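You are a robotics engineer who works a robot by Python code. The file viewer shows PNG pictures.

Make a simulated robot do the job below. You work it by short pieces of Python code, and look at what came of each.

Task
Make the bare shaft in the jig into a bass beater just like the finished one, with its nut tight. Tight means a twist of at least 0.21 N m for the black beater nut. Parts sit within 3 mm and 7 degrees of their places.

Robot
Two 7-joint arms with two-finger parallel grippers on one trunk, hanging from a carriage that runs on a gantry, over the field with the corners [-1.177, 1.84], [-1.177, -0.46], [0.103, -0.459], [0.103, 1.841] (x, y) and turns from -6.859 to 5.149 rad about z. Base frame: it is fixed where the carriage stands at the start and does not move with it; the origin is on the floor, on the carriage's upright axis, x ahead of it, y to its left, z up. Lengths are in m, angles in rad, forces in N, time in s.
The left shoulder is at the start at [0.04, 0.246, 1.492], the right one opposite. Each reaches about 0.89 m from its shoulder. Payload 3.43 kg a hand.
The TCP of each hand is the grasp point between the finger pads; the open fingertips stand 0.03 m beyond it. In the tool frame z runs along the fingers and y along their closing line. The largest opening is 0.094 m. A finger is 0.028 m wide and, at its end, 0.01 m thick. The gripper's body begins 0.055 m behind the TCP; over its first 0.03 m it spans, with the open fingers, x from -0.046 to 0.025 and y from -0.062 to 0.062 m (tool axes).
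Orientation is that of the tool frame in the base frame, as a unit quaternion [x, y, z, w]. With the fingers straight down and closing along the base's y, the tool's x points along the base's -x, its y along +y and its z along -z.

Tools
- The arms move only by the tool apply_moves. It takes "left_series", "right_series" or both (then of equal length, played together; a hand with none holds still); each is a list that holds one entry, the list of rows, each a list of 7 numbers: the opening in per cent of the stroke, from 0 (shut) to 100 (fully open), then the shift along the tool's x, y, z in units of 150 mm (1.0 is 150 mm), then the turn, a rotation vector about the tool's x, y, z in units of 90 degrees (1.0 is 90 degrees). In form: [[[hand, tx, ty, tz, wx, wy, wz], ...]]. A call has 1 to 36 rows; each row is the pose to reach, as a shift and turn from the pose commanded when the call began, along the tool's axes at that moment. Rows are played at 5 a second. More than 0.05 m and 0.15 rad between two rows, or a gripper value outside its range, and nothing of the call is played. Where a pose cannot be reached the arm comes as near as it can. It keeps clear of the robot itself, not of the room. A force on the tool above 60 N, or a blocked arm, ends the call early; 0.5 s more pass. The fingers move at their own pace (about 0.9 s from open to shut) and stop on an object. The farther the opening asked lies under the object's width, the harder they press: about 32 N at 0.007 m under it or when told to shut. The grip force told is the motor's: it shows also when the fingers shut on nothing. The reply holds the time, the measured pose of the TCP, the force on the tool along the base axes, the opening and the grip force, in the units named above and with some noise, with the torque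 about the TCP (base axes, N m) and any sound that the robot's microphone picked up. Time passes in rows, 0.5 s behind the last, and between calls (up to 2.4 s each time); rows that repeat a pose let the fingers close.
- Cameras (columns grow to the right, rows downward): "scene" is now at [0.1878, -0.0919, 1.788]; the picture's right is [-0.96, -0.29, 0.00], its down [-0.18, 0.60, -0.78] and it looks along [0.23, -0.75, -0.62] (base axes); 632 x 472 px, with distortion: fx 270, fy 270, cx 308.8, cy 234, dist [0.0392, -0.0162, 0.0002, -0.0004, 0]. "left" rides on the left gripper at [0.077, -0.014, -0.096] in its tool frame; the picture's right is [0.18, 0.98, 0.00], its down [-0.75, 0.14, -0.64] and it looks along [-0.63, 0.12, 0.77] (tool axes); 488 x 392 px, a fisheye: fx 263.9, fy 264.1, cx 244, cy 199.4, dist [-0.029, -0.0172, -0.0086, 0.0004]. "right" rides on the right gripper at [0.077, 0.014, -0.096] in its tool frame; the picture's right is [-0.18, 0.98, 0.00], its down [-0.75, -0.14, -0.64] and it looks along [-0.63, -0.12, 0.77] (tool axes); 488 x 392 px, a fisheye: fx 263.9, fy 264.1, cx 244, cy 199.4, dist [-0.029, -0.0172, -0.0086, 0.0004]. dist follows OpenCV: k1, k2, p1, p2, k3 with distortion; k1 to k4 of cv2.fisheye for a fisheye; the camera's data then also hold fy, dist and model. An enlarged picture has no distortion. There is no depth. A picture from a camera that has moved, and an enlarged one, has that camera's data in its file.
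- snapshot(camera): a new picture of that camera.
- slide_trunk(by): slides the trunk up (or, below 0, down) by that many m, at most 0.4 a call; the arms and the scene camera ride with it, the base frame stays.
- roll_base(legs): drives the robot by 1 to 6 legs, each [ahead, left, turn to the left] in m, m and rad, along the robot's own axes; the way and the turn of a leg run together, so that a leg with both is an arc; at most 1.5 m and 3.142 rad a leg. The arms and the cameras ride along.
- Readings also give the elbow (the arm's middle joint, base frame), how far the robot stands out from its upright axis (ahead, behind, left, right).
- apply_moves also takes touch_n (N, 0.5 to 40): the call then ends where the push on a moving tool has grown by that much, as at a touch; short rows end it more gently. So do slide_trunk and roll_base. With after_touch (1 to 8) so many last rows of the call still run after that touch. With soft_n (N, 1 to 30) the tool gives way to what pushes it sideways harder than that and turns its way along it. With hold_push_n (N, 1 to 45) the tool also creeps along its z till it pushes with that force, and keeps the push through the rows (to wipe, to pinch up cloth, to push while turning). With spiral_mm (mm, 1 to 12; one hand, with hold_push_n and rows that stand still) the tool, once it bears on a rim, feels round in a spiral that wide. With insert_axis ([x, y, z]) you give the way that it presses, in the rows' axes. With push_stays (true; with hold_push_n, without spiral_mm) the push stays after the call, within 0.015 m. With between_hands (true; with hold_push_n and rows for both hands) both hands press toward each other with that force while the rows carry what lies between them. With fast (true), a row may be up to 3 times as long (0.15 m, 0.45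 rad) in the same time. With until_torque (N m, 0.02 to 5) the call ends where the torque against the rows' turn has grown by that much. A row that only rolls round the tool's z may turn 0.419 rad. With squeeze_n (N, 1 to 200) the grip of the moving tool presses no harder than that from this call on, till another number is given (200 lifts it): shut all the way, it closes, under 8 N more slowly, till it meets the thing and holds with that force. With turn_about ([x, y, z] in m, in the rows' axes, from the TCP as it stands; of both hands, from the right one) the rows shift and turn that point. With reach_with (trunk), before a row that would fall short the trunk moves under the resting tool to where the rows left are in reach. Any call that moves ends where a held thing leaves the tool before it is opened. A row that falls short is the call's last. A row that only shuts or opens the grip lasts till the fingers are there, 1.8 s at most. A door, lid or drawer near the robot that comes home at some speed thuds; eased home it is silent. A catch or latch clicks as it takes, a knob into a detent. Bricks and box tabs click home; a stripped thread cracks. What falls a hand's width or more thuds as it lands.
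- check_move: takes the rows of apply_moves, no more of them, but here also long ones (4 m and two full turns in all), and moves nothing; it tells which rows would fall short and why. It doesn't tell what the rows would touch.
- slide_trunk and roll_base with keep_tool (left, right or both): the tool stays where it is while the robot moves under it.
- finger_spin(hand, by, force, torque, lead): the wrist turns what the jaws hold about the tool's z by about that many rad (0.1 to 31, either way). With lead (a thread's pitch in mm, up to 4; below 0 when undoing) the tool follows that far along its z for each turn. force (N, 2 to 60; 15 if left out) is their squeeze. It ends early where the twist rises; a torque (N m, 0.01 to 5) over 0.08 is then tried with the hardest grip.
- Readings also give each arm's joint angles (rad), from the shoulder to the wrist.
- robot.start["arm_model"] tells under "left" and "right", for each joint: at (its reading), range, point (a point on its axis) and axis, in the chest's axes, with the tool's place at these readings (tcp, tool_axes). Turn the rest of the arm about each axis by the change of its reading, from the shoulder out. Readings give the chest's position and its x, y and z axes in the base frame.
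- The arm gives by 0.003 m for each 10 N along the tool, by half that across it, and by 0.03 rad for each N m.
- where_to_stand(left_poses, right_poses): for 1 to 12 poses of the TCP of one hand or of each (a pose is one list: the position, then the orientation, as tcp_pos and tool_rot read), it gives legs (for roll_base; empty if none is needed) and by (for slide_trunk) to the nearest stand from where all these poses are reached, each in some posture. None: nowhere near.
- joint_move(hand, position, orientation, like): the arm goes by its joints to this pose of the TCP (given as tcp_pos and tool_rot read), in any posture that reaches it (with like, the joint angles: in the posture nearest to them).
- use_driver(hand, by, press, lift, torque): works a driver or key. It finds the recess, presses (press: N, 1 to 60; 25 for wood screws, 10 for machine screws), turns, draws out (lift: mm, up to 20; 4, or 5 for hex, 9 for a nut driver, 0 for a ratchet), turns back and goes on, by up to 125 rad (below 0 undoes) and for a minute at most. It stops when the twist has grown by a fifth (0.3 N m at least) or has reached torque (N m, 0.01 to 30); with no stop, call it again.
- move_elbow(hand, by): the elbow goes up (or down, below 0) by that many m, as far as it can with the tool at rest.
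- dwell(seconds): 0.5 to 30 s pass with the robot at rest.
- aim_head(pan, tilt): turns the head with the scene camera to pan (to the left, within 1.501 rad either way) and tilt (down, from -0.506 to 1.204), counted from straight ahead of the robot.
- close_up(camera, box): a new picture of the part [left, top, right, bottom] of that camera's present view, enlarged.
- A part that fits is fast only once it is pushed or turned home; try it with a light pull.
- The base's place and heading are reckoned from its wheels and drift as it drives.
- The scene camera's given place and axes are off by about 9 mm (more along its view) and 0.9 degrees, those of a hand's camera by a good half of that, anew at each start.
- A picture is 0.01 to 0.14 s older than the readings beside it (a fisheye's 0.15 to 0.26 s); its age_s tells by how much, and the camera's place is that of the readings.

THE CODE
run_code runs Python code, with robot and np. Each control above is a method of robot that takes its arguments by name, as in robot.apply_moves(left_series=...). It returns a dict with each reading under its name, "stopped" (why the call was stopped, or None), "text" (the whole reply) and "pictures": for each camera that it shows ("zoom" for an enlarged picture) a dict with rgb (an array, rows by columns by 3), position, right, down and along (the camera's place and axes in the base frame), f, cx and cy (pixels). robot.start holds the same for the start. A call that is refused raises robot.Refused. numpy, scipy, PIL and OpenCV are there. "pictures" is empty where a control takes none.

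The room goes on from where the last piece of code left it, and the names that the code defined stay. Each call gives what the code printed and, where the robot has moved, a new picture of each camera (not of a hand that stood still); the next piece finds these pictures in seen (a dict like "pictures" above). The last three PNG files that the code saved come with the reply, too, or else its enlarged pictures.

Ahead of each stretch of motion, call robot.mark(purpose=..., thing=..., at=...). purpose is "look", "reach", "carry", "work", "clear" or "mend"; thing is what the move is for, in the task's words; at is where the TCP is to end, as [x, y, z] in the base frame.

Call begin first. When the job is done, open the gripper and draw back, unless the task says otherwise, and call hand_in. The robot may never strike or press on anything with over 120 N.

Request:
begin()

```text
The code runs in /workdir/runs/start0.
time_s: 0.0
left_tcp_pos: [0.463, -0.0091, 1.1099]
left_tool_rot: [0.0, 1.0, -0.001, 0.001]
left_force: [0.0, 0.5, 0.6]
left_torque: [0.01, 0.01, 0.01]
left_gripper_width: 0.0937
left_finger_force: 0.1
left_joint angles: [0.335, -0.152, -0.572, 1.611, 0.148, -1.977, 0.452]
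left_elbow: [0.1734, 0.1795, 1.186]
right_tcp_pos: [0.2804, -0.3687, 1.0682]
right_tool_rot: [0.0, 1.0, -0.001, 0.0]
right_force: [-0.1, 0.6, 0.1]
right_torque: [-0.01, -0.02, 0.02]
right_gripper_width: 0.0941
right_finger_force: 0.0
right_joint angles: [0.049, 1.234, -0.435, 2.182, -1.459, -0.494, 2.236]
right_elbow: [0.076, -0.5595, 1.3704]
trunk travel left (down, up): [-0.645, 0.136]
robot x, y, heading: [-0.0004, -0.0031, -0.003]
stands out: [0.515, 0.094, 0.312, 0.643]
chest position: [0.0008, 0.0002, 1.4923]
chest axes: [[1.0, 0.0, 0.0], [0.0, 1.0, 0.0], [0.0, 0.0, 1.0]]
head pan, tilt: [-1.278, 0.672]
at 0 s; pictures: scene, right, left
```

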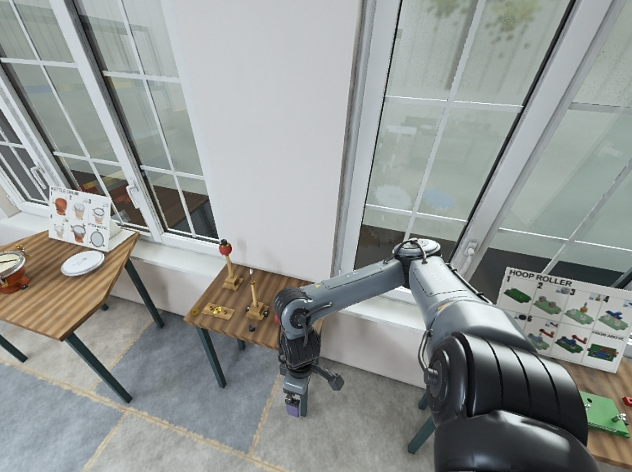

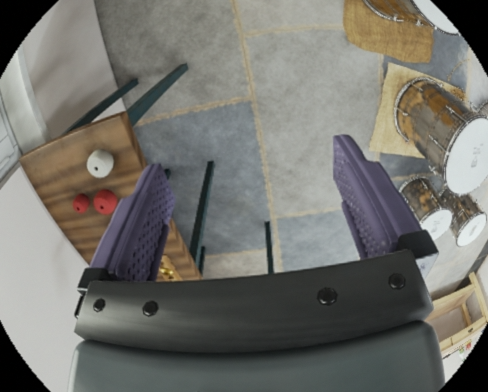

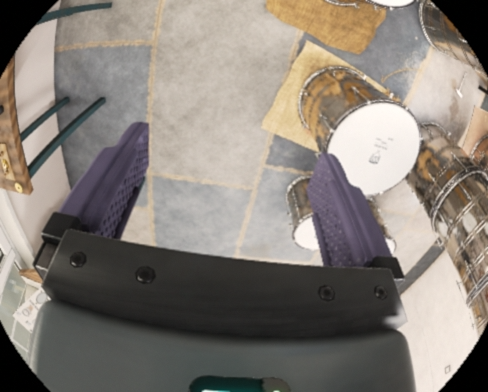

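```python
import json, cv2
from PIL import Image
print(robot.start.keys())
for k,v in robot.start.items():
    if k not in('pictures','text'): print(k,v)
for c,p in robot.start['pictures'].items():
    print(c,{k:v for k,v in p.items() if k!='rgb'})
r=robot.close_up(camera='scene',box=[175,225,305,355])
print(r['text'])
Image.fromarray(r['pictures']['zoom']['rgb']).save('z1.png')
print({k:v for k,v in r['pictures']['zoom'].items() if k!='rgb'}, r['pictures']['zoom']['rgb'].shape)
r=robot.close_up(camera='right',box=[10,90,210,290])
Image.fromarray(r['pictures']['zoom']['rgb']).save('z2.png')
```

```text
dict_keys(['stopped', 'text', 'time_s', 'left_tcp_pos', 'left_tool_rot', 'left_force', 'left_torque', 'left_gripper_width', 'left_finger_force', 'left_joint angles', 'left_elbow', 'right_tcp_pos', 'right_tool_rot', 'right_force', 'right_torque', 'right_gripper_width', 'right_finger_force', 'right_joint angles', 'right_elbow', 'trunk travel left (down, up)', 'robot x, y, heading', 'stands out', 'chest position', 'chest axes', 'head pan, tilt', 'pictures', 'arm_model'])
stopped None
time_s 0.0
left_tcp_pos [0.463, -0.0091, 1.1099]
left_tool_rot [0.0, 1.0, -0.001, 0.001]
left_force [0.0, 0.5, 0.6]
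left_torque [0.01, 0.01, 0.01]
left_gripper_width 0.0937
left_finger_force 0.1
left_joint angles [0.335, -0.152, -0.572, 1.611, 0.148, -1.977, 0.452]
left_elbow [0.1734, 0.1795, 1.186]
right_tcp_pos [0.2804, -0.3687, 1.0682]
right_tool_rot [0.0, 1.0, -0.001, 0.0]
right_force [-0.1, 0.6, 0.1]
right_torque [-0.01, -0.02, 0.02]
right_gripper_width 0.0941
right_finger_force 0.0
right_joint angles [0.049, 1.234, -0.435, 2.182, -1.459, -0.494, 2.236]
right_elbow [0.076, -0.5595, 1.3704]
trunk travel left (down, up) [-0.645, 0.136]
robot x, y, heading [-0.0004, -0.0031, -0.003]
stands out [0.515, 0.094, 0.312, 0.643]
chest position [0.0008, 0.0002, 1.4923]
chest axes [[1.0, 0.0, 0.0], [0.0, 1.0, 0.0], [0.0, 0.0, 1.0]]
head pan, tilt [-1.278, 0.672]
arm_model {'left': {'at': [0.3358, -0.15219, -0.57229, 1.61042, 0.14765, -1.97746, 0.45187], 'range': [[-1.15192, 2.96706], [-0.40143, 2.56563], [-2.56563, 2.56563], [0.03491, 2.51327], [-1.46608, 1.46608], [-2.00713, 2.00713], [-3.00197, 3.00197]], 'point': [[0.04, 0.1732, 0.0], [0.04, 0.2462, 0.0], [0.0731, 0.2308, -0.0948], [0.1743, 0.1781, -0.3051], [0.3986, 0.023, -0.2231], [0.4632, -0.0083, -0.1922], [0.4632, -0.0083, -0.2472]], 'axis': [[0.0, -1.0, 0.0], [0.9442, 0.0, 0.3295], [-0.3257, 0.1516, 0.9333], [-0.5533, -0.8309, -0.0581], [-0.3558, 0.1727, 0.9185], [-0.4365, -0.8997, 0.0], [0.0, 0.0, 1.0]], 'slides': [False, False, False, False, False, False, False], 'tcp': [0.4632, -0.0083, -0.3822], 'tool_axes': [[-1.0, -0.0001, 0.0], [-0.0001, 1.0, 0.0], [0.0, 0.0, -1.0]]}, 'right': {'at': [0.04904, 1.2336, -0.43476, 2.18166, -1.45857, -0.49323, 2.23629], 'range': [[-1.15192, 2.96706], [-0.40143, 2.56563], [-2.56563, 2.56563], [0.03491, 2.51327], [-1.46608, 1.46608], [-2.00713, 2.00713], [-3.00197, 3.00197]], 'point': [[0.04, -0.1732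, 0.0], [0.04, -0.2462, 0.0], [0.0416, -0.3421, -0.0336], [0.0744, -0.5615, -0.1229], [0.3033, -0.3977, -0.1658], [0.2805, -0.3687, -0.2347], [0.2805, -0.3687, -0.2897]], 'axis': [[0.0, -1.0, 0.0], [-0.9988, 0.0, -0.049], [0.0162, -0.9437, -0.3304], [0.3787, -0.3, 0.8755], [0.5441, -0.6931, -0.4729], [0.7863, 0.6178, -0.0006], [-0.0001, -0.0009, -1.0]], 'slides': [False, False, False, False, False, False, False], 'tcp': [0.2805, -0.3688, -0.4247], 'tool_axes': [[-1.0, -0.0005, 0.0001], [-0.0005, 1.0, -0.0009], [-0.0001, -0.0009, -1.0]]}}
scene {'position': array([ 0.1878, -0.0919,  1.788 ]), 'right': array([-0.9572, -0.2895,  0.    ]), 'down': array([-0.1804,  0.5962, -0.7823]), 'along': array([ 0.2265, -0.7488, -0.6229]), 'f': 270.0, 'cx': 308.8, 'cy': 234.0, 'fy': 270.0, 'dist': array([ 0.0392, -0.0162,  0.0002, -0.0004,  0.    ]), 'model': 'radial', 'age_s': 0.037}
right {'position': array([ 0.2038, -0.3537,  1.1648]), 'right': array([ 0.182 ,  0.9833, -0.002 ]), 'down': array([ 0.754 , -0.1383,  0.6422]), 'along': array([ 0.6311, -0.1184, -0.7666]), 'f': 263.9, 'cx': 244.0, 'cy': 199.4, 'fy': 264.1, 'dist': array([-0.029 , -0.0172, -0.0086,  0.0004]), 'model': 'fisheye', 'age_s': 0.232}
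left {'position': array([ 0.3862, -0.0215,  1.206 ]), 'right': array([-1.839e-01,  9.830e-01,  2.000e-04]), 'down': array([0.7523, 0.1405, 0.6437]), 'along': array([ 0.6327,  0.1185, -0.7653]), 'f': 263.9, 'cx': 244.0, 'cy': 199.4, 'fy': 264.1, 'dist': array([-0.029 , -0.0172, -0.0086,  0.0004]), 'model': 'fisheye', 'age_s': 0.183}
3.66 times; it has an f, cx and cy of its own
{'position': array([ 0.1878, -0.0919,  1.788 ]), 'right': array([-0.9572, -0.2895,  0.    ]), 'down': array([-0.1804,  0.5962, -0.7823]), 'along': array([ 0.2265, -0.7488, -0.6229]), 'f': 988.5, 'cx': 565.3, 'cy': 32.7, 'age_s': 0.037} (472, 632, 3)
at 0 s; pictures: z1.png, z2.png
```

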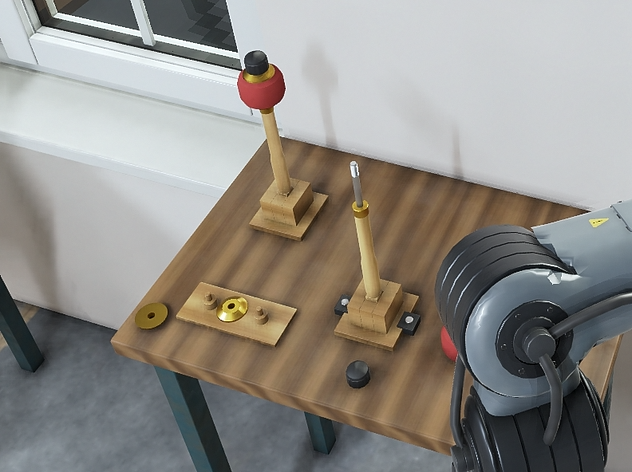

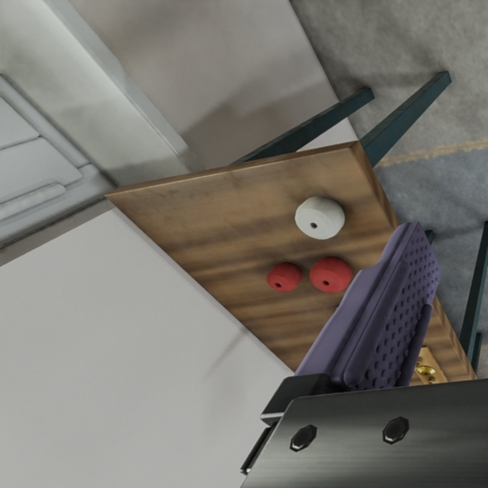

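```python
def zoom(cam,box,name,up=1):
    r=robot.close_up(camera=cam,box=box)
    p=r['pictures']['zoom']
    im=Image.fromarray(p['rgb'])
    if up!=1: im=im.resize((int(im.width*up),int(im.height*up)),Image.BICUBIC)
    im.save(name)
    return p
za=zoom('scene',[205,232,255,272],'z1.png',1.5)
zb=zoom('scene',[185,292,245,332],'z2.png',1.5)
zc=zoom('scene',[225,262,285,340],'z3.png',1.5)
```

```text
at 0 s; pictures: z1.png, z2.png, z3.png
```

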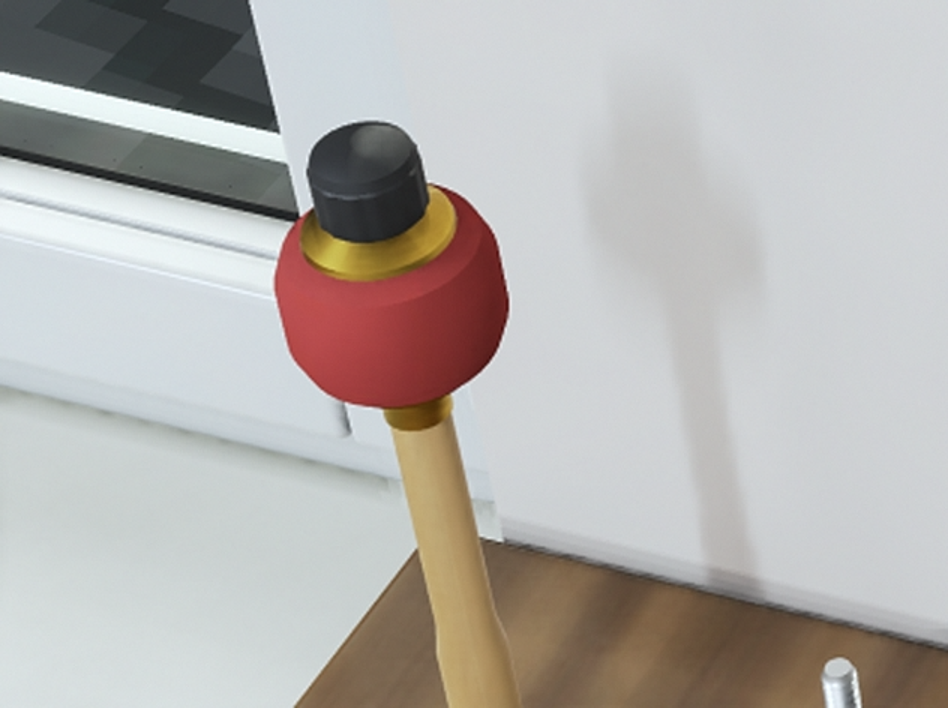

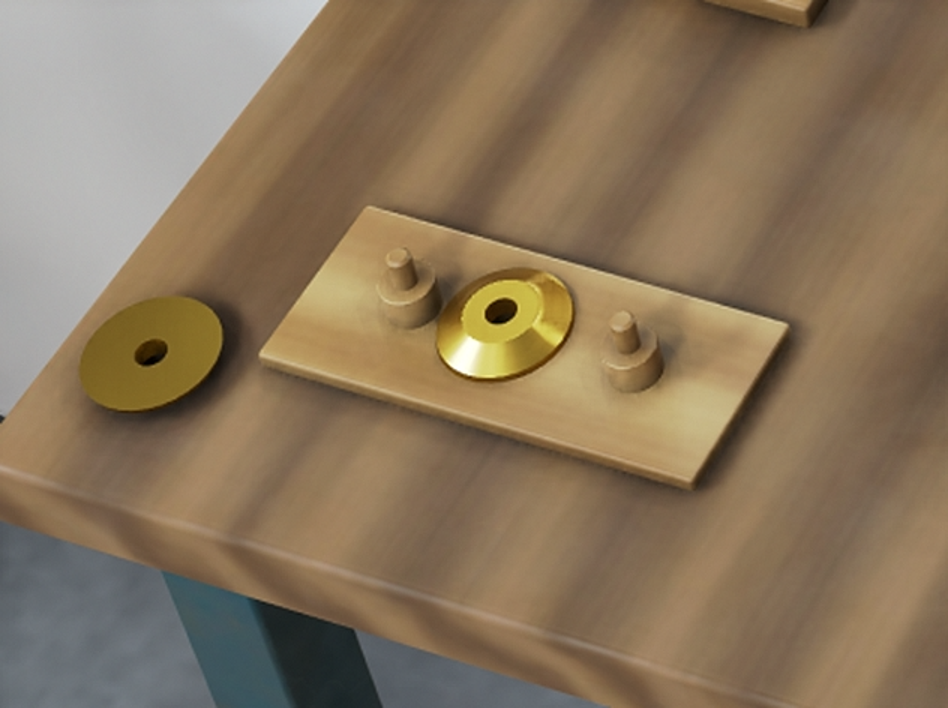

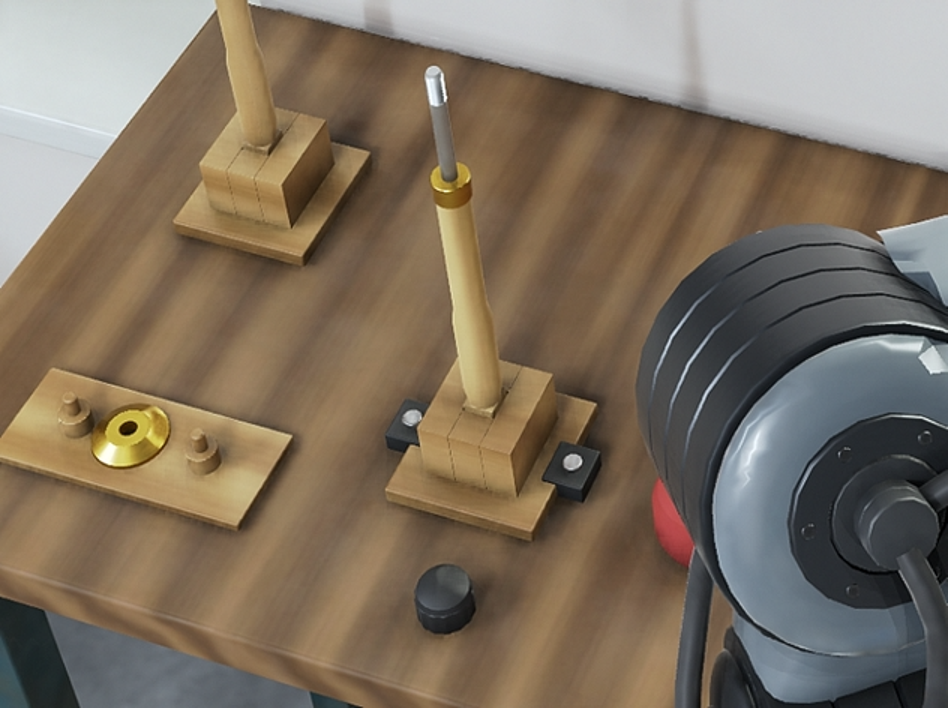

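```python
from scipy.spatial.transform import Rotation as Rot
np.set_printoptions(precision=4,suppress=True,linewidth=150)
def ray(p,u,v):
    f=p['f'];fy=p.get('fy',f)
    m=p.get('model')
    K=np.array([[f,0,p['cx']],[0,fy,p['cy']],[0,0,1.]])
    pt=np.array([[[u,v]]],float)
    if m=='fisheye' and 'dist' in p:
        x,y=cv2.fisheye.undistortPoints(pt,K,np.array(p['dist'],float))[0,0]
    elif m=='radial' and 'dist' in p:
        x,y=cv2.undistortPoints(pt,K,np.array(p['dist'],float))[0,0]
    else:
        x,y=(u-p['cx'])/f,(v-p['cy'])/fy
    d=x*np.array(p['right'])+y*np.array(p['down'])+np.array(p['along'])
    return np.array(p['position'],float),d/np.linalg.norm(d)
def proj(p,X):
    X=np.atleast_2d(X)-p['position']
    c=np.stack([X@p['right'],X@p['down'],X@p['along']],1)
    f=p['f'];fy=p.get('fy',f);m=p.get('model')
    K=np.array([[f,0,p['cx']],[0,fy,p['cy']],[0,0,1.]])
    if m=='fisheye':
        r=np.hypot(c[:,0],c[:,1]);th=np.arctan2(r,c[:,2]);k=p['dist']
        td=th*(1+k[0]*th**2+k[1]*th**4+k[2]*th**6+k[3]*th**8)
        return np.stack([p['cx']+f*td*c[:,0]/r,p['cy']+fy*td*c[:,1]/r],1)
    if m=='radial':
        return cv2.projectPoints(c,np.zeros(3),np.zeros(3),K,np.array(p['dist'],float))[0][:,0]
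    return np.stack([p['cx']+f*c[:,0]/c[:,2],p['cy']+fy*c[:,1]/c[:,2]],1)
def onz(p,u,v,z):
    o,d=ray(p,u,v);return o+d*(z-o[2])/d[2]
def tri(rays):
    A=np.zeros((3,3));b=np.zeros(3)
    for o,d in rays:
        M=np.eye(3)-np.outer(d,d);A+=M;b+=M@o
    X=np.linalg.solve(A,b)
    return X,[np.linalg.norm(np.cross(X-o,d)) for o,d in rays]
zs=zoom('scene',[175,225,305,355],'z1.png')
zr=zoom('right',[10,90,210,290],'z2.png')
print(tri([ray(zs,232,307),ray(zr,427,371)]))
print(tri([ray(zs,460,345),ray(zr,331,275)]))
zr2=zoom('right',[140,230,220,310],'z3.png',1.5)
zl=zoom('left',[0,40,120,220],'z4.png',1.5)
```

```text
(array([ 0.8262, -0.7137,  0.7137]), [np.float64(0.0005063933949149024), np.float64(0.0005063933949146757)])
(array([ 0.5121, -0.7428,  0.733 ]), [np.float64(0.009488591619020626), np.float64(0.009488591619020544)])
at 0 s; pictures: z2.png, z3.png, z4.png
```

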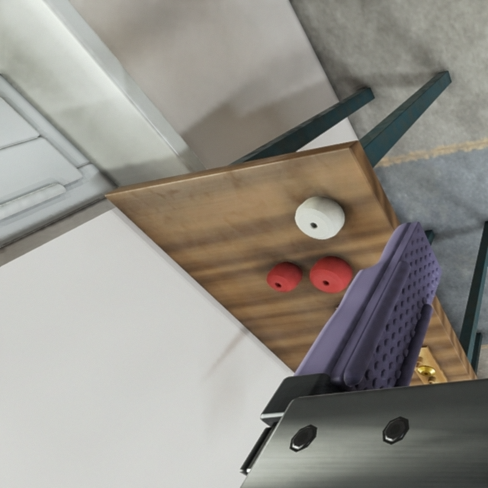

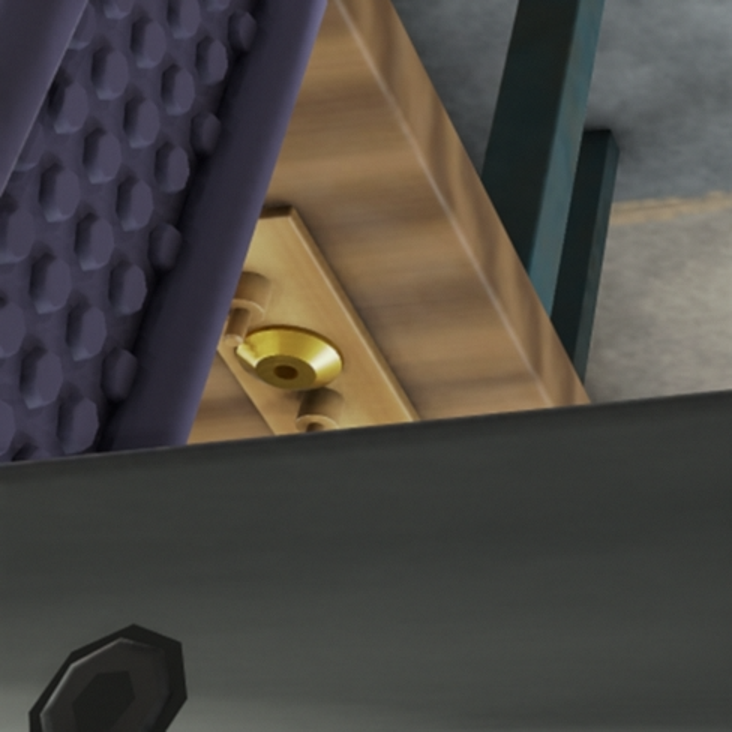

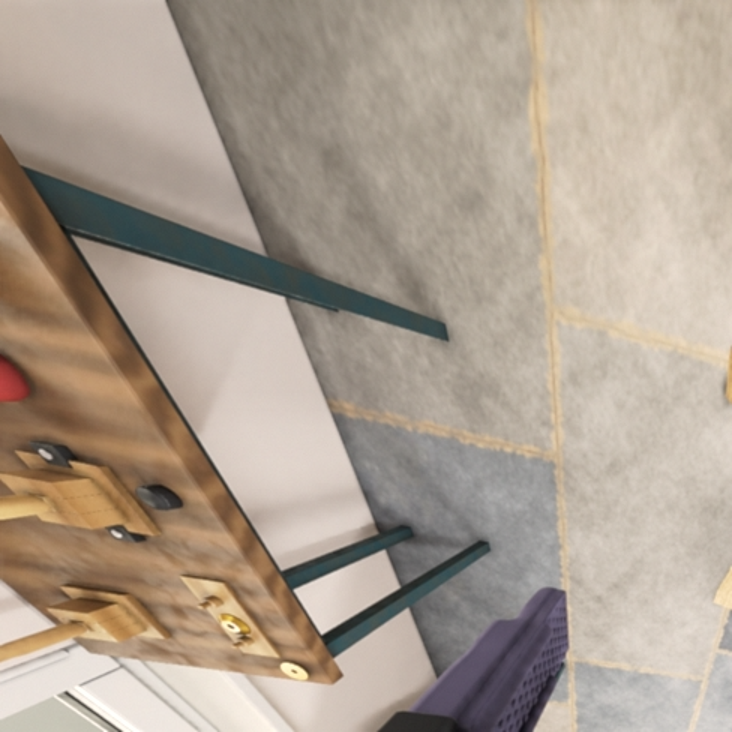

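```python
L=lambda u,v: ray(zl,u/1.5,v/1.5)
S=lambda u,v: ray(zs,u,v)
R_=lambda u,v: ray(zr,u,v)
print('cone washer',tri([S(232,306),L(231,625),ray(zr2,286/1.5,372/1.5)]))
print('flat washer',tri([S(151,316),L(292,670)]))
print('nut',tri([S(357,371),L(148,495)]))
print('corner',tri([S(111,342),L(333,684)]))
print('bolt r',tri([S(410,320),L(48,455)]))
print('bolt l',tri([S(344,302),L(121,535)]))
for z in (0.70,0.72):
  print(z)
  for n,u,v in [('c1',111,342),('c2',270,138),('nut',358,381),('flat',151,318),('cone',232,310),('jig',370,325),('fin',288,216),('edge',450,448),('back',580,205)]:
    print(n,onz(zs,u,v,z))
  for n,u,v in [('white',321,217),('big',331,274),('small',284,276),('c3',357,141),('c4',106,196)]:
    print(n,onz(zr,u,v,z+(0.02 if n[0]!='c' else 0)))
```

```text
cone washer (array([ 0.7829, -0.6912,  0.7519]), [np.float64(0.018802854151598818), np.float64(0.018752058472409412), np.float64(0.0014222149506831385)])
flat washer (array([ 0.8725, -0.6555,  0.7467]), [np.float64(0.02067452275142224), np.float64(0.020674522751422404)])
nut (array([ 0.5874, -0.641 ,  0.7706]), [np.float64(0.01758498106138686), np.float64(0.017584981061386677)])
corner (array([ 0.9093, -0.6184,  0.731 ]), [np.float64(0.01939601922548098), np.float64(0.019396019225481044)])
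bolt r (array([ 0.5628, -0.7273,  0.7627]), [np.float64(0.015164055624842554), np.float64(0.015164055624842517)])
bolt l (array([ 0.6518, -0.7319,  0.7579]), [np.float64(0.016881620671188306), np.float64(0.01688162067118835)])
0.7
c1 [ 0.9526 -0.6301  0.7   ]
c2 [ 0.9477 -1.0144  0.7   ]
nut [ 0.6282 -0.6707  0.7   ]
flat [ 0.9257 -0.6757  0.7   ]
cone [ 0.8319 -0.717   0.7   ]
jig [ 0.6492 -0.7482  0.7   ]
fin [ 0.8417 -0.8811  0.7   ]
edge [ 0.4878 -0.6231  0.7   ]
back [ 0.4469 -1.0222  0.7   ]
white [ 0.4094 -0.7153  0.72  ]
big [ 0.5153 -0.763   0.72  ]
small [ 0.5048 -0.8454  0.72  ]
c3 [ 0.3198 -0.6162  0.7   ]
c4 [ 0.3269 -1.0293  0.7   ]
0.72
c1 [ 0.9386 -0.6202  0.72  ]
c2 [ 0.9337 -0.9974  0.72  ]
nut [ 0.6201 -0.6601  0.72  ]
flat [ 0.9122 -0.665   0.72  ]
cone [ 0.82   -0.7055  0.72  ]
jig [ 0.6407 -0.7362  0.72  ]
fin [ 0.8297 -0.8666  0.72  ]
edge [ 0.4823 -0.6133  0.72  ]
back [ 0.4421 -1.0051  0.72  ]
white [ 0.4002 -0.6991  0.74  ]
big [ 0.5013 -0.7446  0.74  ]
small [ 0.4912 -0.8233  0.74  ]
c3 [ 0.3148 -0.6049  0.72  ]
c4 [ 0.3216 -1.0002  0.72  ]
at 0 s; pictures: none, as the robot has not moved
```

```python
sc=robot.snapshot(camera='scene')['pictures']['scene']
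Image.fromarray(sc['rgb']).resize((1264,944),Image.BICUBIC).save('z1.png')
def onvert(p,u,v,xy):
    o,d=ray(p,u,v); t=((np.array(xy[:2])-o[:2])@d[:2])/(d[:2]@d[:2]); return o+t*d
jb=onz(zs,374,297,0.71+0.05); print('jig',jb, onvert(zs,353,164,jb), onvert(zs,360,205,jb))
fb=onz(zs,285,193,0.71+0.05); print('fin',fb, onvert(zs,256,59,fb))
def qdown(yaw):
    return (Rot.from_euler('z',yaw)*Rot.from_quat([0,1,0,0])).as_quat().tolist()
for yaw in (0,-0.5,-1.0):
    P=[[0.92,-0.67,0.745]+qdown(yaw),[0.825,-0.71,0.75]+qdown(0),[0.64,-0.74,1.03]+qdown(yaw),[0.64,-0.74,0.9]+qdown(yaw),[0.51,-0.75,0.74]+qdown(yaw),[0.62,-0.665,0.745]+qdown(yaw)]
    print(yaw,'L',robot.where_to_stand(left_poses=P)['text'])
    print(yaw,'R',robot.where_to_stand(right_poses=P)['text'])
```

```text
jig [ 0.6369 -0.7509  0.76  ] [ 0.6325 -0.7538  0.996 ] [ 0.6333 -0.7533  0.9292]
fin [ 0.8304 -0.8735  0.76  ] [ 0.8253 -0.8776  1.0006]
0 L legs: [[0.1, -0.4595, 0.0], [0.0, 0.0, -1.571]]
by: -0.5
0 R legs: [[0.1, -0.375, 0.0], [0.0, 0.0, 1.047]]
by: -0.5
-0.5 L legs: [[0.1, -0.4595, 0.0], [0.0, 0.0, -1.571]]
by: -0.5
-0.5 R legs: [[0.1, -0.375, 0.0], [0.0, 0.0, 1.047]]
by: -0.5
-1.0 L legs: [[0.1, -0.4595, 0.0], [0.0, 0.0, -1.571]]
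by: -0.5
-1.0 R legs: [[0.1, -0.375, 0.0], [0.0, 0.0, 1.047]]
by: -0.5
at 0 s; pictures: scene, z1.png
```

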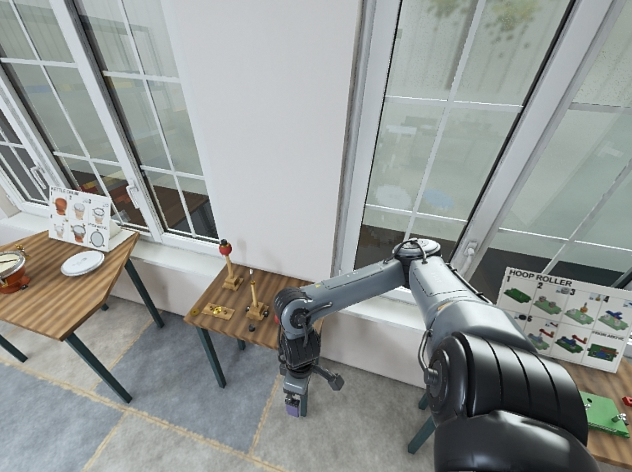

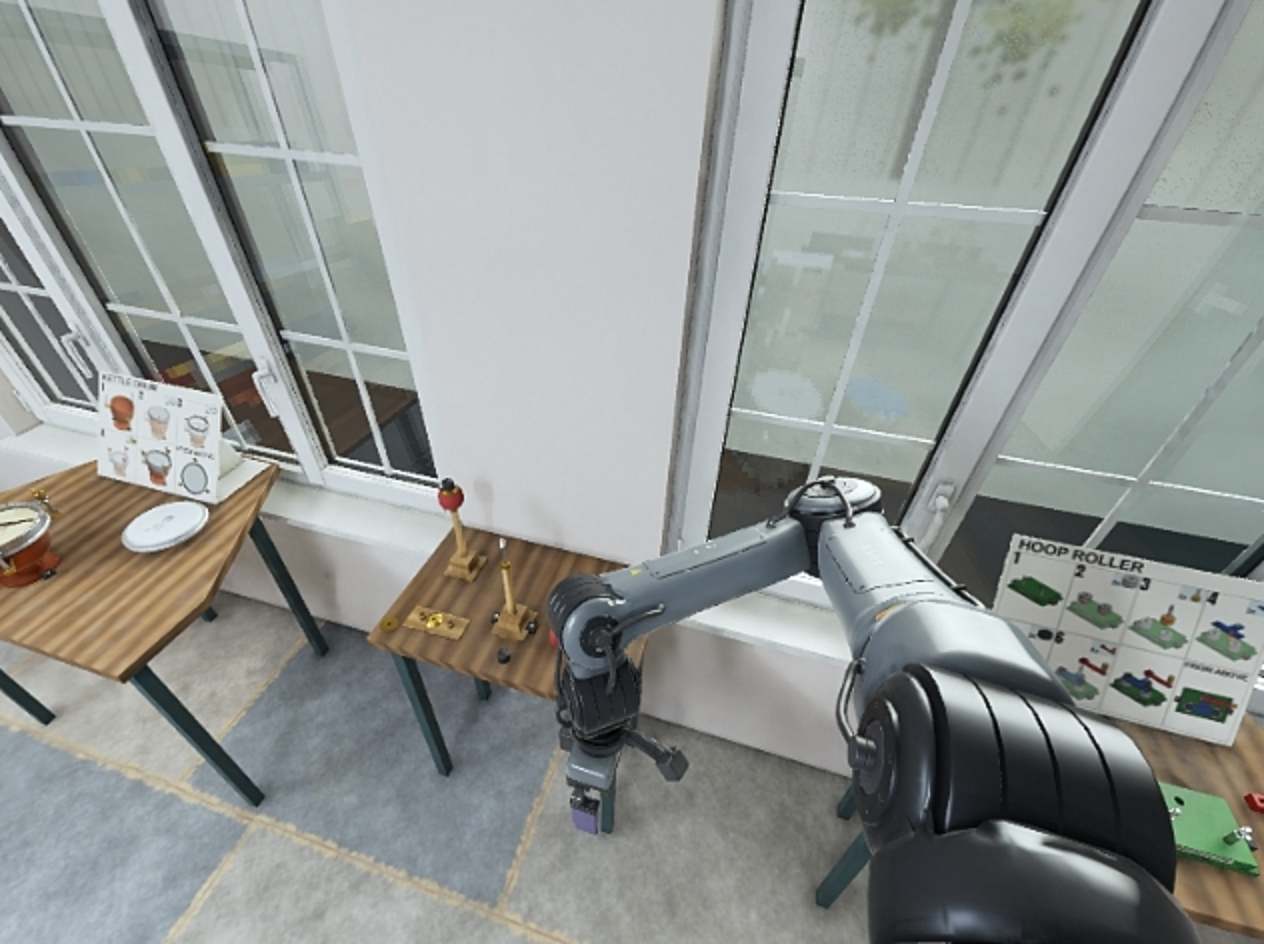

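```python
from scipy.optimize import least_squares
AM=robot.start['arm_model']
def fk(side,q):
    m=AM[side];R=np.eye(3);t=np.zeros(3);pts=[]
    for i in range(7):
        p=np.array(m['point'][i]);a=np.array(m['axis'][i]);a=a/np.linalg.norm(a)
        pts.append(R@p+t)
        Ri=Rot.from_rotvec(a*(q[i]-m['at'][i])).as_matrix()
        t=t+R@(p-Ri@p);R=R@Ri
    return R@np.array(m['tcp'])+t,R@np.array(m['tool_axes']).T,np.array(pts)
def ik(side,stand,P,Rt,q0,w=0.01):
    x,y,h,z=stand;Rb=Rot.from_euler('z',h).as_matrix();o=np.array([x,y,z])
    Pc=Rb.T@(np.array(P)-o);Rc=Rb.T@Rt
    rg=np.array(AM[side]['range'])
    def f(q):
        p,R,_=fk(side,q)
        return np.r_[(p-Pc)*10,Rot.from_matrix(R@Rc.T).as_rotvec()*2,w*(q-q0), 0.02*((q-rg.mean(1))/(rg[:,1]-rg[:,0])*2)**3]
    s=least_squares(f,np.clip(q0,rg[:,0]+.01,rg[:,1]-.01),bounds=(rg[:,0],rg[:,1]))
    p,R,pts=fk(side,s.x)
    return s.x,np.linalg.norm(p-Pc),pts@Rb.T+o
def Rdown(yaw): return Rot.from_quat(qdown(yaw)).as_matrix()
q0=np.array(AM['right']['at'])
targets={'flat':[0.92,-0.67,0.745],'cone':[0.825,-0.71,0.75],'top':[0.635,-0.75,1.08],'collar':[0.635,-0.75,0.955],'head':[0.51,-0.75,0.74],'nut':[0.62,-0.665,0.745]}
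for stand in [(0.1,-0.455,1.047,1.1),(0.1,-0.455,1.047,1.2),(0.1,-0.455,0.8,1.1),(0.1,-0.455,0.8,1.2),(0.1,-0.455,1.3,1.15)]:
    print(stand)
    for n,P in targets.items():
        q,e,pts=ik('right',stand,P,Rdown(0),q0)
        print('  ',n,q.round(2),round(e,4),'elbow',pts[3].round(2),'sh-wr',np.linalg.norm(pts[5]-pts[1]).round(3))
for n,u,v in [('hoopleg',823/2,905/2),('wallfloor',740/2,740/2),('wallfloor2',330/2,622/2)]:
    print(n,onz(sc,u,v,0))
l0=robot.start['pictures']['left'];r0=robot.start['pictures']['right']
print([onz(l0,u,v,z) for u,v,z in [(330,140,0.6),(300,220,0.5),(270,120,0),(300,40,0)]])
```

```text
(0.1, -0.455, 1.047, 1.1)
   flat [-0.28  1.68 -0.4   0.93 -1.05  0.48  2.1 ] 0.0 elbow [ 0.64 -0.68  1.12] sh-wr 0.622
   cone [ 0.56  1.97 -1.42  1.49 -0.77  0.39  2.34] 0.0 elbow [ 0.59 -0.75  1.19] sh-wr 0.543
   top [ 0.66  2.57 -1.05  1.77 -1.47  0.78  2.02] 0.0727 elbow [ 0.44 -0.78  1.32] sh-wr 0.455
   collar [ 1.05  2.57 -1.22  2.07 -1.47  0.42  2.21] 0.0191 elbow [ 0.4  -0.84  1.24] sh-wr 0.386
   head [-0.09  2.19 -1.91  2.37  0.37 -0.12  2.36] 0.0 elbow [ 0.59 -0.68  1.27] sh-wr 0.321
   nut [ 0.57  2.25 -1.62  2.26 -0.52 -0.03  2.59] 0.0 elbow [ 0.53 -0.77  1.26] sh-wr 0.353
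(0.1, -0.455, 1.047, 1.2)
   flat [ 0.66  1.34 -1.28  0.54 -1.07  0.4   1.89] 0.0001 elbow [ 0.65 -0.64  1.12] sh-wr 0.656
   cone [ 0.22  1.76 -1.36  1.35 -0.46  0.39  2.48] 0.0 elbow [ 0.63 -0.71  1.24] sh-wr 0.581
   top [ 0.96  2.57 -1.17  2.03 -1.47  0.49  2.19] 0.0271 elbow [ 0.41 -0.83  1.36] sh-wr 0.396
   collar [ 1.39  2.57 -1.51  2.13 -1.47  0.11  2.19] 0.0016 elbow [ 0.38 -0.88  1.25] sh-wr 0.371
   head [-0.29  1.85 -1.69  2.16  0.42 -0.27  2.46] 0.0 elbow [ 0.63 -0.7   1.26] sh-wr 0.383
   nut [ 0.14  1.94 -1.53  2.08 -0.18 -0.13  2.66] 0.0 elbow [ 0.61 -0.72  1.29] sh-wr 0.409
(0.1, -0.455, 0.8, 1.1)
   flat [ 1.41  1.09 -1.78  0.48 -1.34  0.27  1.8 ] 0.0001 elbow [ 0.64 -0.67  1.06] sh-wr 0.641
   cone [-0.34  1.73 -0.17  1.36 -1.09  0.25  2.23] 0.0 elbow [ 0.58 -0.8   1.13] sh-wr 0.556
   top [ 0.63  2.57 -0.66  2.01 -1.42  0.77  2.24] 0.0 elbow [ 0.35 -0.84  1.34] sh-wr 0.402
   collar [ 0.75  2.42 -0.94  2.17 -1.22  0.48  2.4 ] 0.0 elbow [ 0.38 -0.87  1.29] sh-wr 0.367
   head [ 0.39  2.24 -1.58  2.41 -0.39 -0.17  2.43] 0.0 elbow [ 0.46 -0.85  1.27] sh-wr 0.307
   nut [-1.15  1.1   0.98  2.15 -1.47 -0.27  2.51] 0.008 elbow [ 0.45 -0.9   1.03] sh-wr 0.365
(0.1, -0.455, 0.8, 1.2)
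   flat [ 1.23  0.93 -2.23  0.38 -0.88  0.72  2.16] 0.0001 elbow [ 0.63 -0.63  1.11] sh-wr 0.674
   cone [ 0.33  1.38 -0.69  1.1  -1.17 -0.01  2.  ] 0.0 elbow [ 0.58 -0.79  1.13] sh-wr 0.593
   top [ 0.73  2.45 -0.88  2.15 -1.26  0.54  2.38] 0.0 elbow [ 0.37 -0.87  1.4 ] sh-wr 0.371
   collar [ 0.73  2.29 -1.2   2.18 -1.02  0.24  2.44] 0.0 elbow [ 0.41 -0.88  1.36] sh-wr 0.368
   head [-0.01  1.91 -1.44  2.21 -0.12 -0.29  2.45] 0.0 elbow [ 0.54 -0.82  1.28] sh-wr 0.372
   nut [ 0.11  1.76 -1.03  2.03 -0.65 -0.18  2.62] 0.0 elbow [ 0.55 -0.82  1.24] sh-wr 0.418
(0.1, -0.455, 1.3, 1.15)
   flat [ 0.75  1.79 -2.03  1.   -0.39  0.7   2.51] 0.0 elbow [ 0.66 -0.61  1.18] sh-wr 0.639
   cone [ 1.09  2.13 -2.11  1.38 -0.65  0.4   2.25] 0.0 elbow [ 0.6  -0.7   1.21] sh-wr 0.569
   top [ 0.48  2.57 -1.72  1.42 -1.47  1.17  1.45] 0.0547 elbow [ 0.52 -0.66  1.38] sh-wr 0.525
   collar [-0.15  2.5  -2.23  2.12  0.58  0.5   2.58] 0.0 elbow [ 0.57 -0.52  1.41] sh-wr 0.393
   head [-0.6   1.68 -1.93  2.13  1.   -0.23  2.47] 0.0 elbow [ 0.67 -0.58  1.16] sh-wr 0.383
   nut [ 0.    2.06 -1.94  2.13  0.32 -0.05  2.68] 0.0 elbow [ 0.65 -0.58  1.28] sh-wr 0.392
hoopleg [-0.2057 -0.6444  0.    ]
wallfloor [ 0.0496 -1.0038  0.    ]
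wallfloor2 [ 1.6278 -1.0008  0.    ]
[array([0.643 , 0.2588, 0.6   ]), array([1.0315, 0.3168, 0.5   ]), array([0.8594, 0.1972, 0.    ]), array([0.432 , 0.2396, 0.    ])]
at 0 s; pictures: none, as the robot has not moved
```

```python
rg=np.array(AM['right']['range'])
for stand in [(0.1,y,h,z) for y in(-0.33,-0.375,-0.42) for h in(0.7,0.85,1.0) for z in(1.05,1.12,1.2)]:
    out=[];ey=0
    for n,P in targets.items():
        q,e,pts=ik('right',stand,P,Rdown(0),q0,w=0.001)
        mg=np.minimum(q-rg[:,0],rg[:,1]-q)
        out.append(f"{n}:{mg.min():.2f}(j{mg.argmin()+1})"+('!' if e>0.001 else ''))
        ey=min(ey,pts[3][1])
    print(stand,' '.join(out),round(ey,2))
```

```text
(0.1, -0.33, 0.7, 1.05) flat:0.29(j6) cone:0.53(j5) top:0.00(j5)! collar:0.08(j2) head:0.15(j2) nut:0.41(j4) -0.78
(0.1, -0.33, 0.7, 1.12) flat:0.46(j6) cone:0.21(j5) top:0.00(j2) collar:0.17(j2) head:0.37(j4) nut:0.49(j4) -0.78
(0.1, -0.33, 0.7, 1.2) flat:0.15(j4)! cone:0.40(j5) top:0.11(j2) collar:0.29(j2) head:0.52(j4) nut:0.63(j4) -0.78
(0.1, -0.33, 0.85, 1.05) flat:0.27(j1) cone:0.00(j1)! top:0.00(j5)! collar:0.00(j2) head:0.26(j2) nut:0.25(j2) -0.75
(0.1, -0.33, 0.85, 1.12) flat:0.21(j3) cone:0.05(j5) top:0.00(j5)! collar:0.02(j2) head:0.40(j4) nut:0.41(j2) -0.74
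(0.1, -0.33, 0.85, 1.2) flat:0.17(j3) cone:0.66(j5) top:0.00(j2) collar:0.12(j2) head:0.56(j4) nut:0.60(j7) -0.75
(0.1, -0.33, 1.0, 1.05) flat:0.62(j5) cone:0.54(j2) top:0.00(j5)! collar:0.00(j5)! head:0.39(j4) nut:0.17(j2) -0.7
(0.1, -0.33, 1.0, 1.12) flat:0.34(j1) cone:0.67(j2) top:0.00(j5)! collar:0.00(j5)! head:0.48(j4) nut:0.37(j2) -0.74
(0.1, -0.33, 1.0, 1.2) flat:0.00(j1)! cone:0.61(j7) top:0.00(j5)! collar:0.19(j2) head:0.55(j7) nut:0.49(j7) -0.72
(0.1, -0.375, 0.7, 1.05) flat:0.05(j3) cone:0.52(j5) top:0.00(j5)! collar:0.09(j2) head:0.17(j2) nut:0.34(j4) -0.83
(0.1, -0.375, 0.7, 1.12) flat:0.08(j3) cone:0.20(j5) top:0.02(j2) collar:0.19(j2) head:0.27(j4) nut:0.00(j5) -0.85
(0.1, -0.375, 0.7, 1.2) flat:0.00(j3) cone:0.38(j5) top:0.13(j2) collar:0.31(j2) head:0.43(j4) nut:0.58(j7) -0.82
(0.1, -0.375, 0.85, 1.05) flat:0.29(j1) cone:0.00(j1)! top:0.00(j5)! collar:0.00(j2) head:0.18(j2) nut:0.30(j2) -0.79
(0.1, -0.375, 0.85, 1.12) flat:0.33(j5) cone:0.05(j5) top:0.00(j5)! collar:0.03(j2) head:0.29(j4) nut:0.40(j4) -0.79
(0.1, -0.375, 0.85, 1.2) flat:0.29(j3) cone:0.59(j5) top:0.00(j2) collar:0.14(j2) head:0.45(j4) nut:0.54(j4) -0.79
(0.1, -0.375, 1.0, 1.05) flat:0.56(j5) cone:0.53(j2) top:0.00(j5)! collar:0.00(j5)! head:0.25(j4) nut:0.13(j2) -0.75
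(0.1, -0.375, 1.0, 1.12) flat:0.40(j1) cone:0.66(j2) top:0.00(j5)! collar:0.00(j5)! head:0.35(j4) nut:0.35(j2) -0.79
(0.1, -0.375, 1.0, 1.2) flat:0.39(j4) cone:0.66(j7) top:0.00(j5)! collar:0.00(j5)! head:0.51(j4) nut:0.48(j7) -0.81
(0.1, -0.42, 0.7, 1.05) flat:0.20(j3) cone:0.01(j5) top:0.00(j5)! collar:0.12(j2) head:0.09(j4) nut:0.30(j4) -0.88
(0.1, -0.42, 0.7, 1.12) flat:0.40(j6) cone:0.20(j5) top:0.04(j2) collar:0.22(j2) head:0.20(j4) nut:0.00(j5) -0.88
(0.1, -0.42, 0.7, 1.2) flat:0.01(j3) cone:0.37(j5) top:0.16(j2) collar:0.35(j2) head:0.36(j4) nut:0.49(j7) -0.86
(0.1, -0.42, 0.85, 1.05) flat:0.27(j1) cone:0.52(j5) top:0.00(j5)! collar:0.00(j2) head:0.09(j4) nut:0.25(j4) -0.83
(0.1, -0.42, 0.85, 1.12) flat:0.00(j1) cone:0.07(j5) top:0.00(j5)! collar:0.07(j2) head:0.20(j4) nut:0.35(j4) -0.83
(0.1, -0.42, 0.85, 1.2) flat:0.36(j4) cone:0.51(j5) top:0.00(j1)! collar:0.18(j2) head:0.37(j4) nut:0.47(j7) -0.87
(0.1, -0.42, 1.0, 1.05) flat:0.53(j5) cone:0.54(j2) top:0.00(j5)! collar:0.00(j5)! head:0.14(j4) nut:0.17(j2) -0.8
(0.1, -0.42, 1.0, 1.12) flat:0.25(j5) cone:0.67(j5) top:0.00(j5)! collar:0.00(j5)! head:0.24(j4) nut:0.33(j4) -0.83
(0.1, -0.42, 1.0, 1.2) flat:0.47(j4) cone:0.66(j7) top:0.00(j5)! collar:0.00(j2) head:0.41(j4) nut:0.44(j7) -0.83
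at 0 s; pictures: none, as the robot has not moved
```

```python
def state(r,side='right'):
    return np.array(r[side+'_tcp_pos']),Rot.from_quat(r[side+'_tool_rot']).as_matrix()
rr=robot.snapshot(camera='right'); print(rr.keys()); print(rr['text'])
P0,R0=state(robot.start)
p=rr['pictures']['right']
print('cam in tool',R0.T@(p['position']-P0),R0.T@p['right'],R0.T@p['down'],R0.T@p['along'])
def draw(p,pts,name,up=2,col=(0,255,0)):
    im=np.ascontiguousarray(np.array(Image.fromarray(p['rgb']).resize((int(p['rgb'].shape[1]*up),int(p['rgb'].shape[0]*up)),Image.BICUBIC)))
    if len(pts):
      for u,v in proj(p,np.array(pts)):
        if abs(u)<5000 and abs(v)<5000: cv2.circle(im,(int(round((u+.5)*up-.5)),int(round((v+.5)*up-.5))),2,col,-1)
    Image.fromarray(im).save(name)
w=0.0941/2
pts=[P0+R0@np.array([x,s*y,z]) for s in(1,-1) for x in(-.014,0,.014) for y in(w,w+.01) for z in(0.03,)]+[P0+R0@np.array([x,s*w,z]) for s in(1,-1) for x in(-.014,.014) for z in(0,-.02)]
zf1=zoom('right',[80,140,200,290],'z1.png');draw(zf1,pts,'z1.png')
zf2=zoom('right',[310,120,440,270],'z2.png');draw(zf2,pts,'z2.png')
zz=zoom('scene',[270,340,350,425],'z3.png',1.5)
```

```text
dict_keys(['stopped', 'text', 'taken', 'pictures'])
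taken
cam in tool [ 0.0766  0.0148 -0.0966] [-0.182   0.9833  0.    ] [-0.754  -0.1396 -0.6419] [-0.6311 -0.1169  0.7668]
at 0 s; pictures: z1.png, z2.png, z3.png
```

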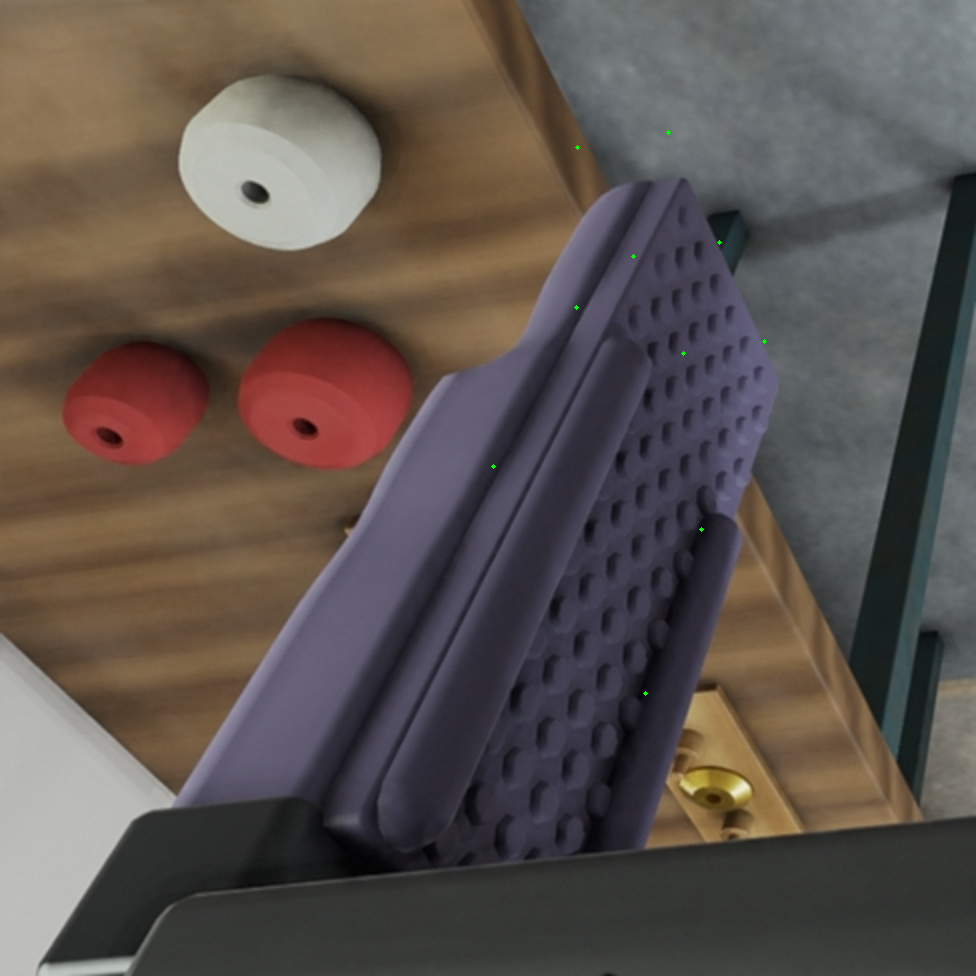

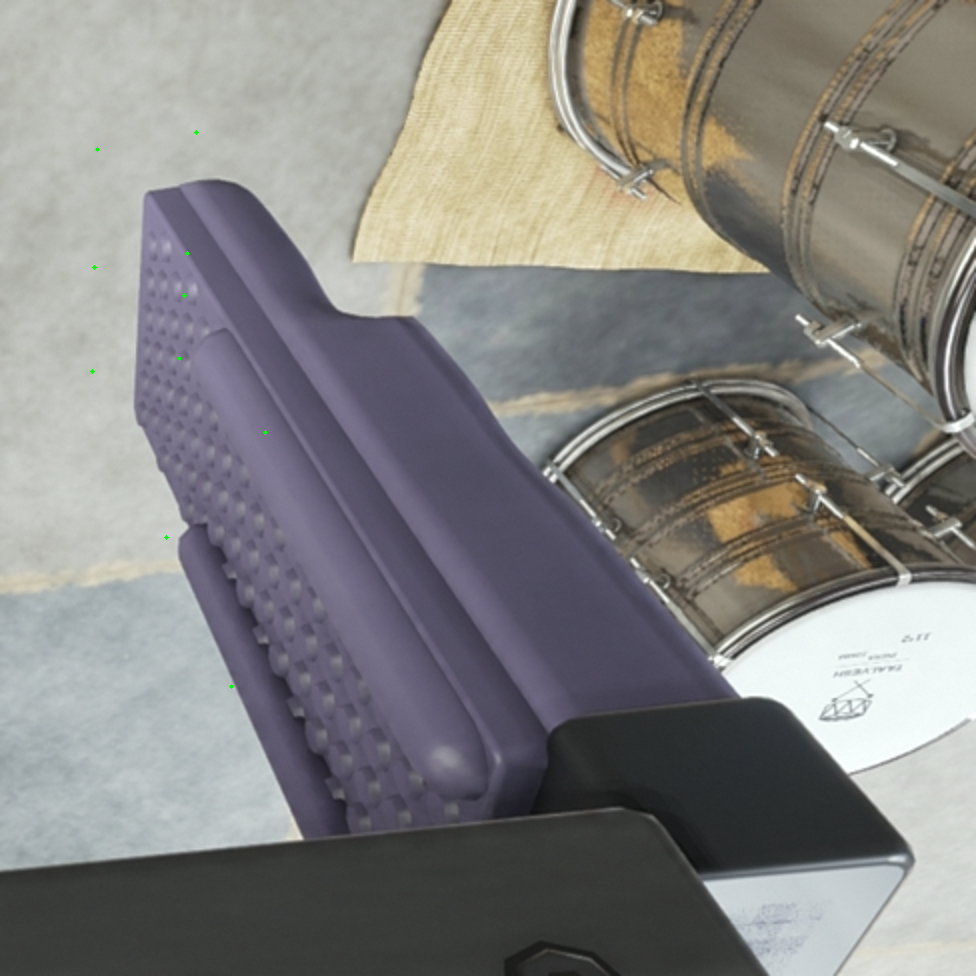

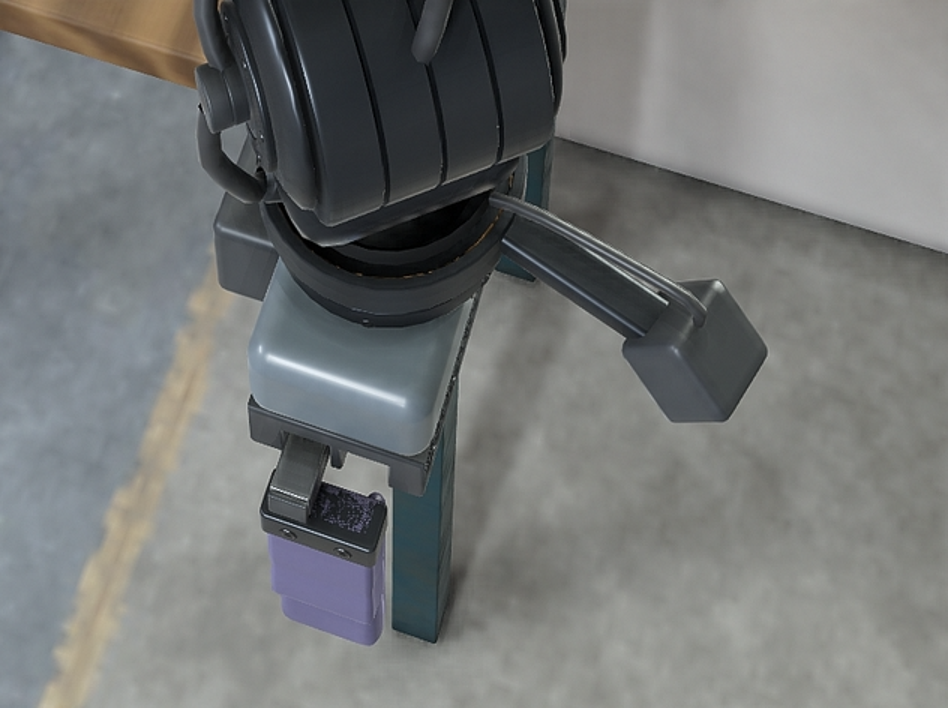

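```python
# finger corner observations: (picture, tool pose, tool point, pixel)
fobs=[(zf1,(P0,R0),[.014,-w,.03],(686/2,179/2)),(zf1,(P0,R0),[-.014,-w,.03],(778/2,378/2)),(zf2,(P0,R0),[.014,w,.03],(147/2,192/2)),(zf2,(P0,R0),[-.014,w,.03],(136/2,412/2))]
th=0.8;D=np.array([0.098,-0.39])
V=np.array([[np.sin(th),-(1-np.cos(th))],[1-np.cos(th),np.sin(th)]])/th
leg=np.linalg.solve(V,D);print(leg)
robot.mark(purpose='reach',thing='lower washer',at=[0.56,-0.445,1.068])
r=robot.roll_base(legs=[[float(leg[0]),float(leg[1]),th]])
print(r['text'])
```

```text
[-0.0633 -0.4082]
time_s: 2.7
left_tcp_pos: [0.4281, -0.0691, 1.1101]
left_tool_rot: [-0.389, 0.921, 0.0, 0.0]
left_force: [0.4, -0.4, -0.1]
left_torque: [-0.01, -0.03, 0.02]
left_gripper_width: 0.0937
left_finger_force: 0.0
left_joint angles: [0.335, -0.152, -0.572, 1.611, 0.148, -1.977, 0.452]
left_elbow: [0.0905, -0.1436, 1.188]
right_tcp_pos: [0.5578, -0.4506, 1.0674]
right_tool_rot: [-0.388, 0.922, 0.0, 0.0]
right_force: [0.3, 0.5, -1.2]
right_torque: [0.0, 0.03, -0.01]
right_gripper_width: 0.0941
right_finger_force: 0.2
right_joint angles: [0.049, 1.234, -0.435, 2.182, -1.459, -0.492, 2.236]
right_elbow: [0.5504, -0.7332, 1.368]
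trunk travel left (down, up): [-0.645, 0.136]
robot x, y, heading: [0.1006, -0.3903, 0.789]
stands out: [0.515, 0.094, 0.312, 0.643]
chest position: [0.0974, -0.3937, 1.4926]
chest axes: [[0.6992, 0.7149, 0.0], [-0.7149, 0.6992, 0.0003], [0.0002, -0.0002, 1.0]]
head pan, tilt: [-1.278, 0.672]
at 3 s; pictures: scene, right, left
```

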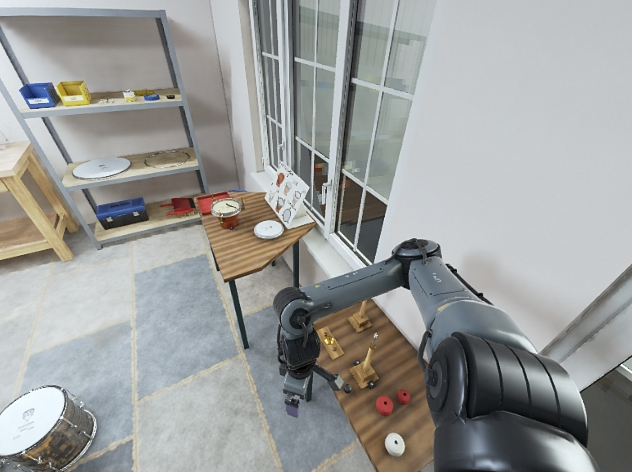

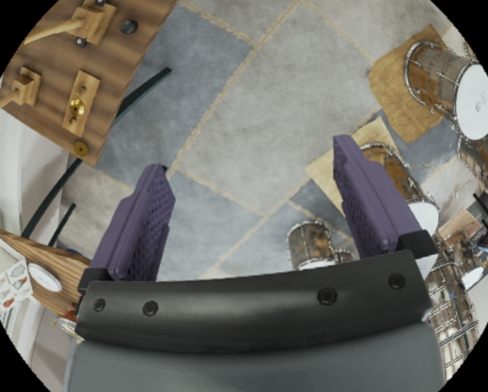

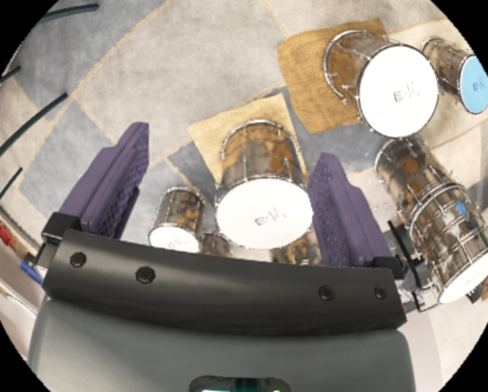

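```python
rA=r
sA1=zoom('scene',[310,295,400,395],'z1.png',1.5)
sA2=zoom('scene',[350,375,440,465],'z2.png',1.5)
hA=zoom('right',[0,0,170,170],'z3.png',2)
hA1=zoom('right',[50,70,130,170],'z4.png',2)
hA2=zoom('right',[60,0,150,70],'z5.png',2)
Image.open('z1.png').save('a1.png');Image.open('z2.png').save('a2.png');Image.open('z3.png').save('a3.png')
```

```text
at 3 s; pictures: a1.png, a2.png, a3.png
```

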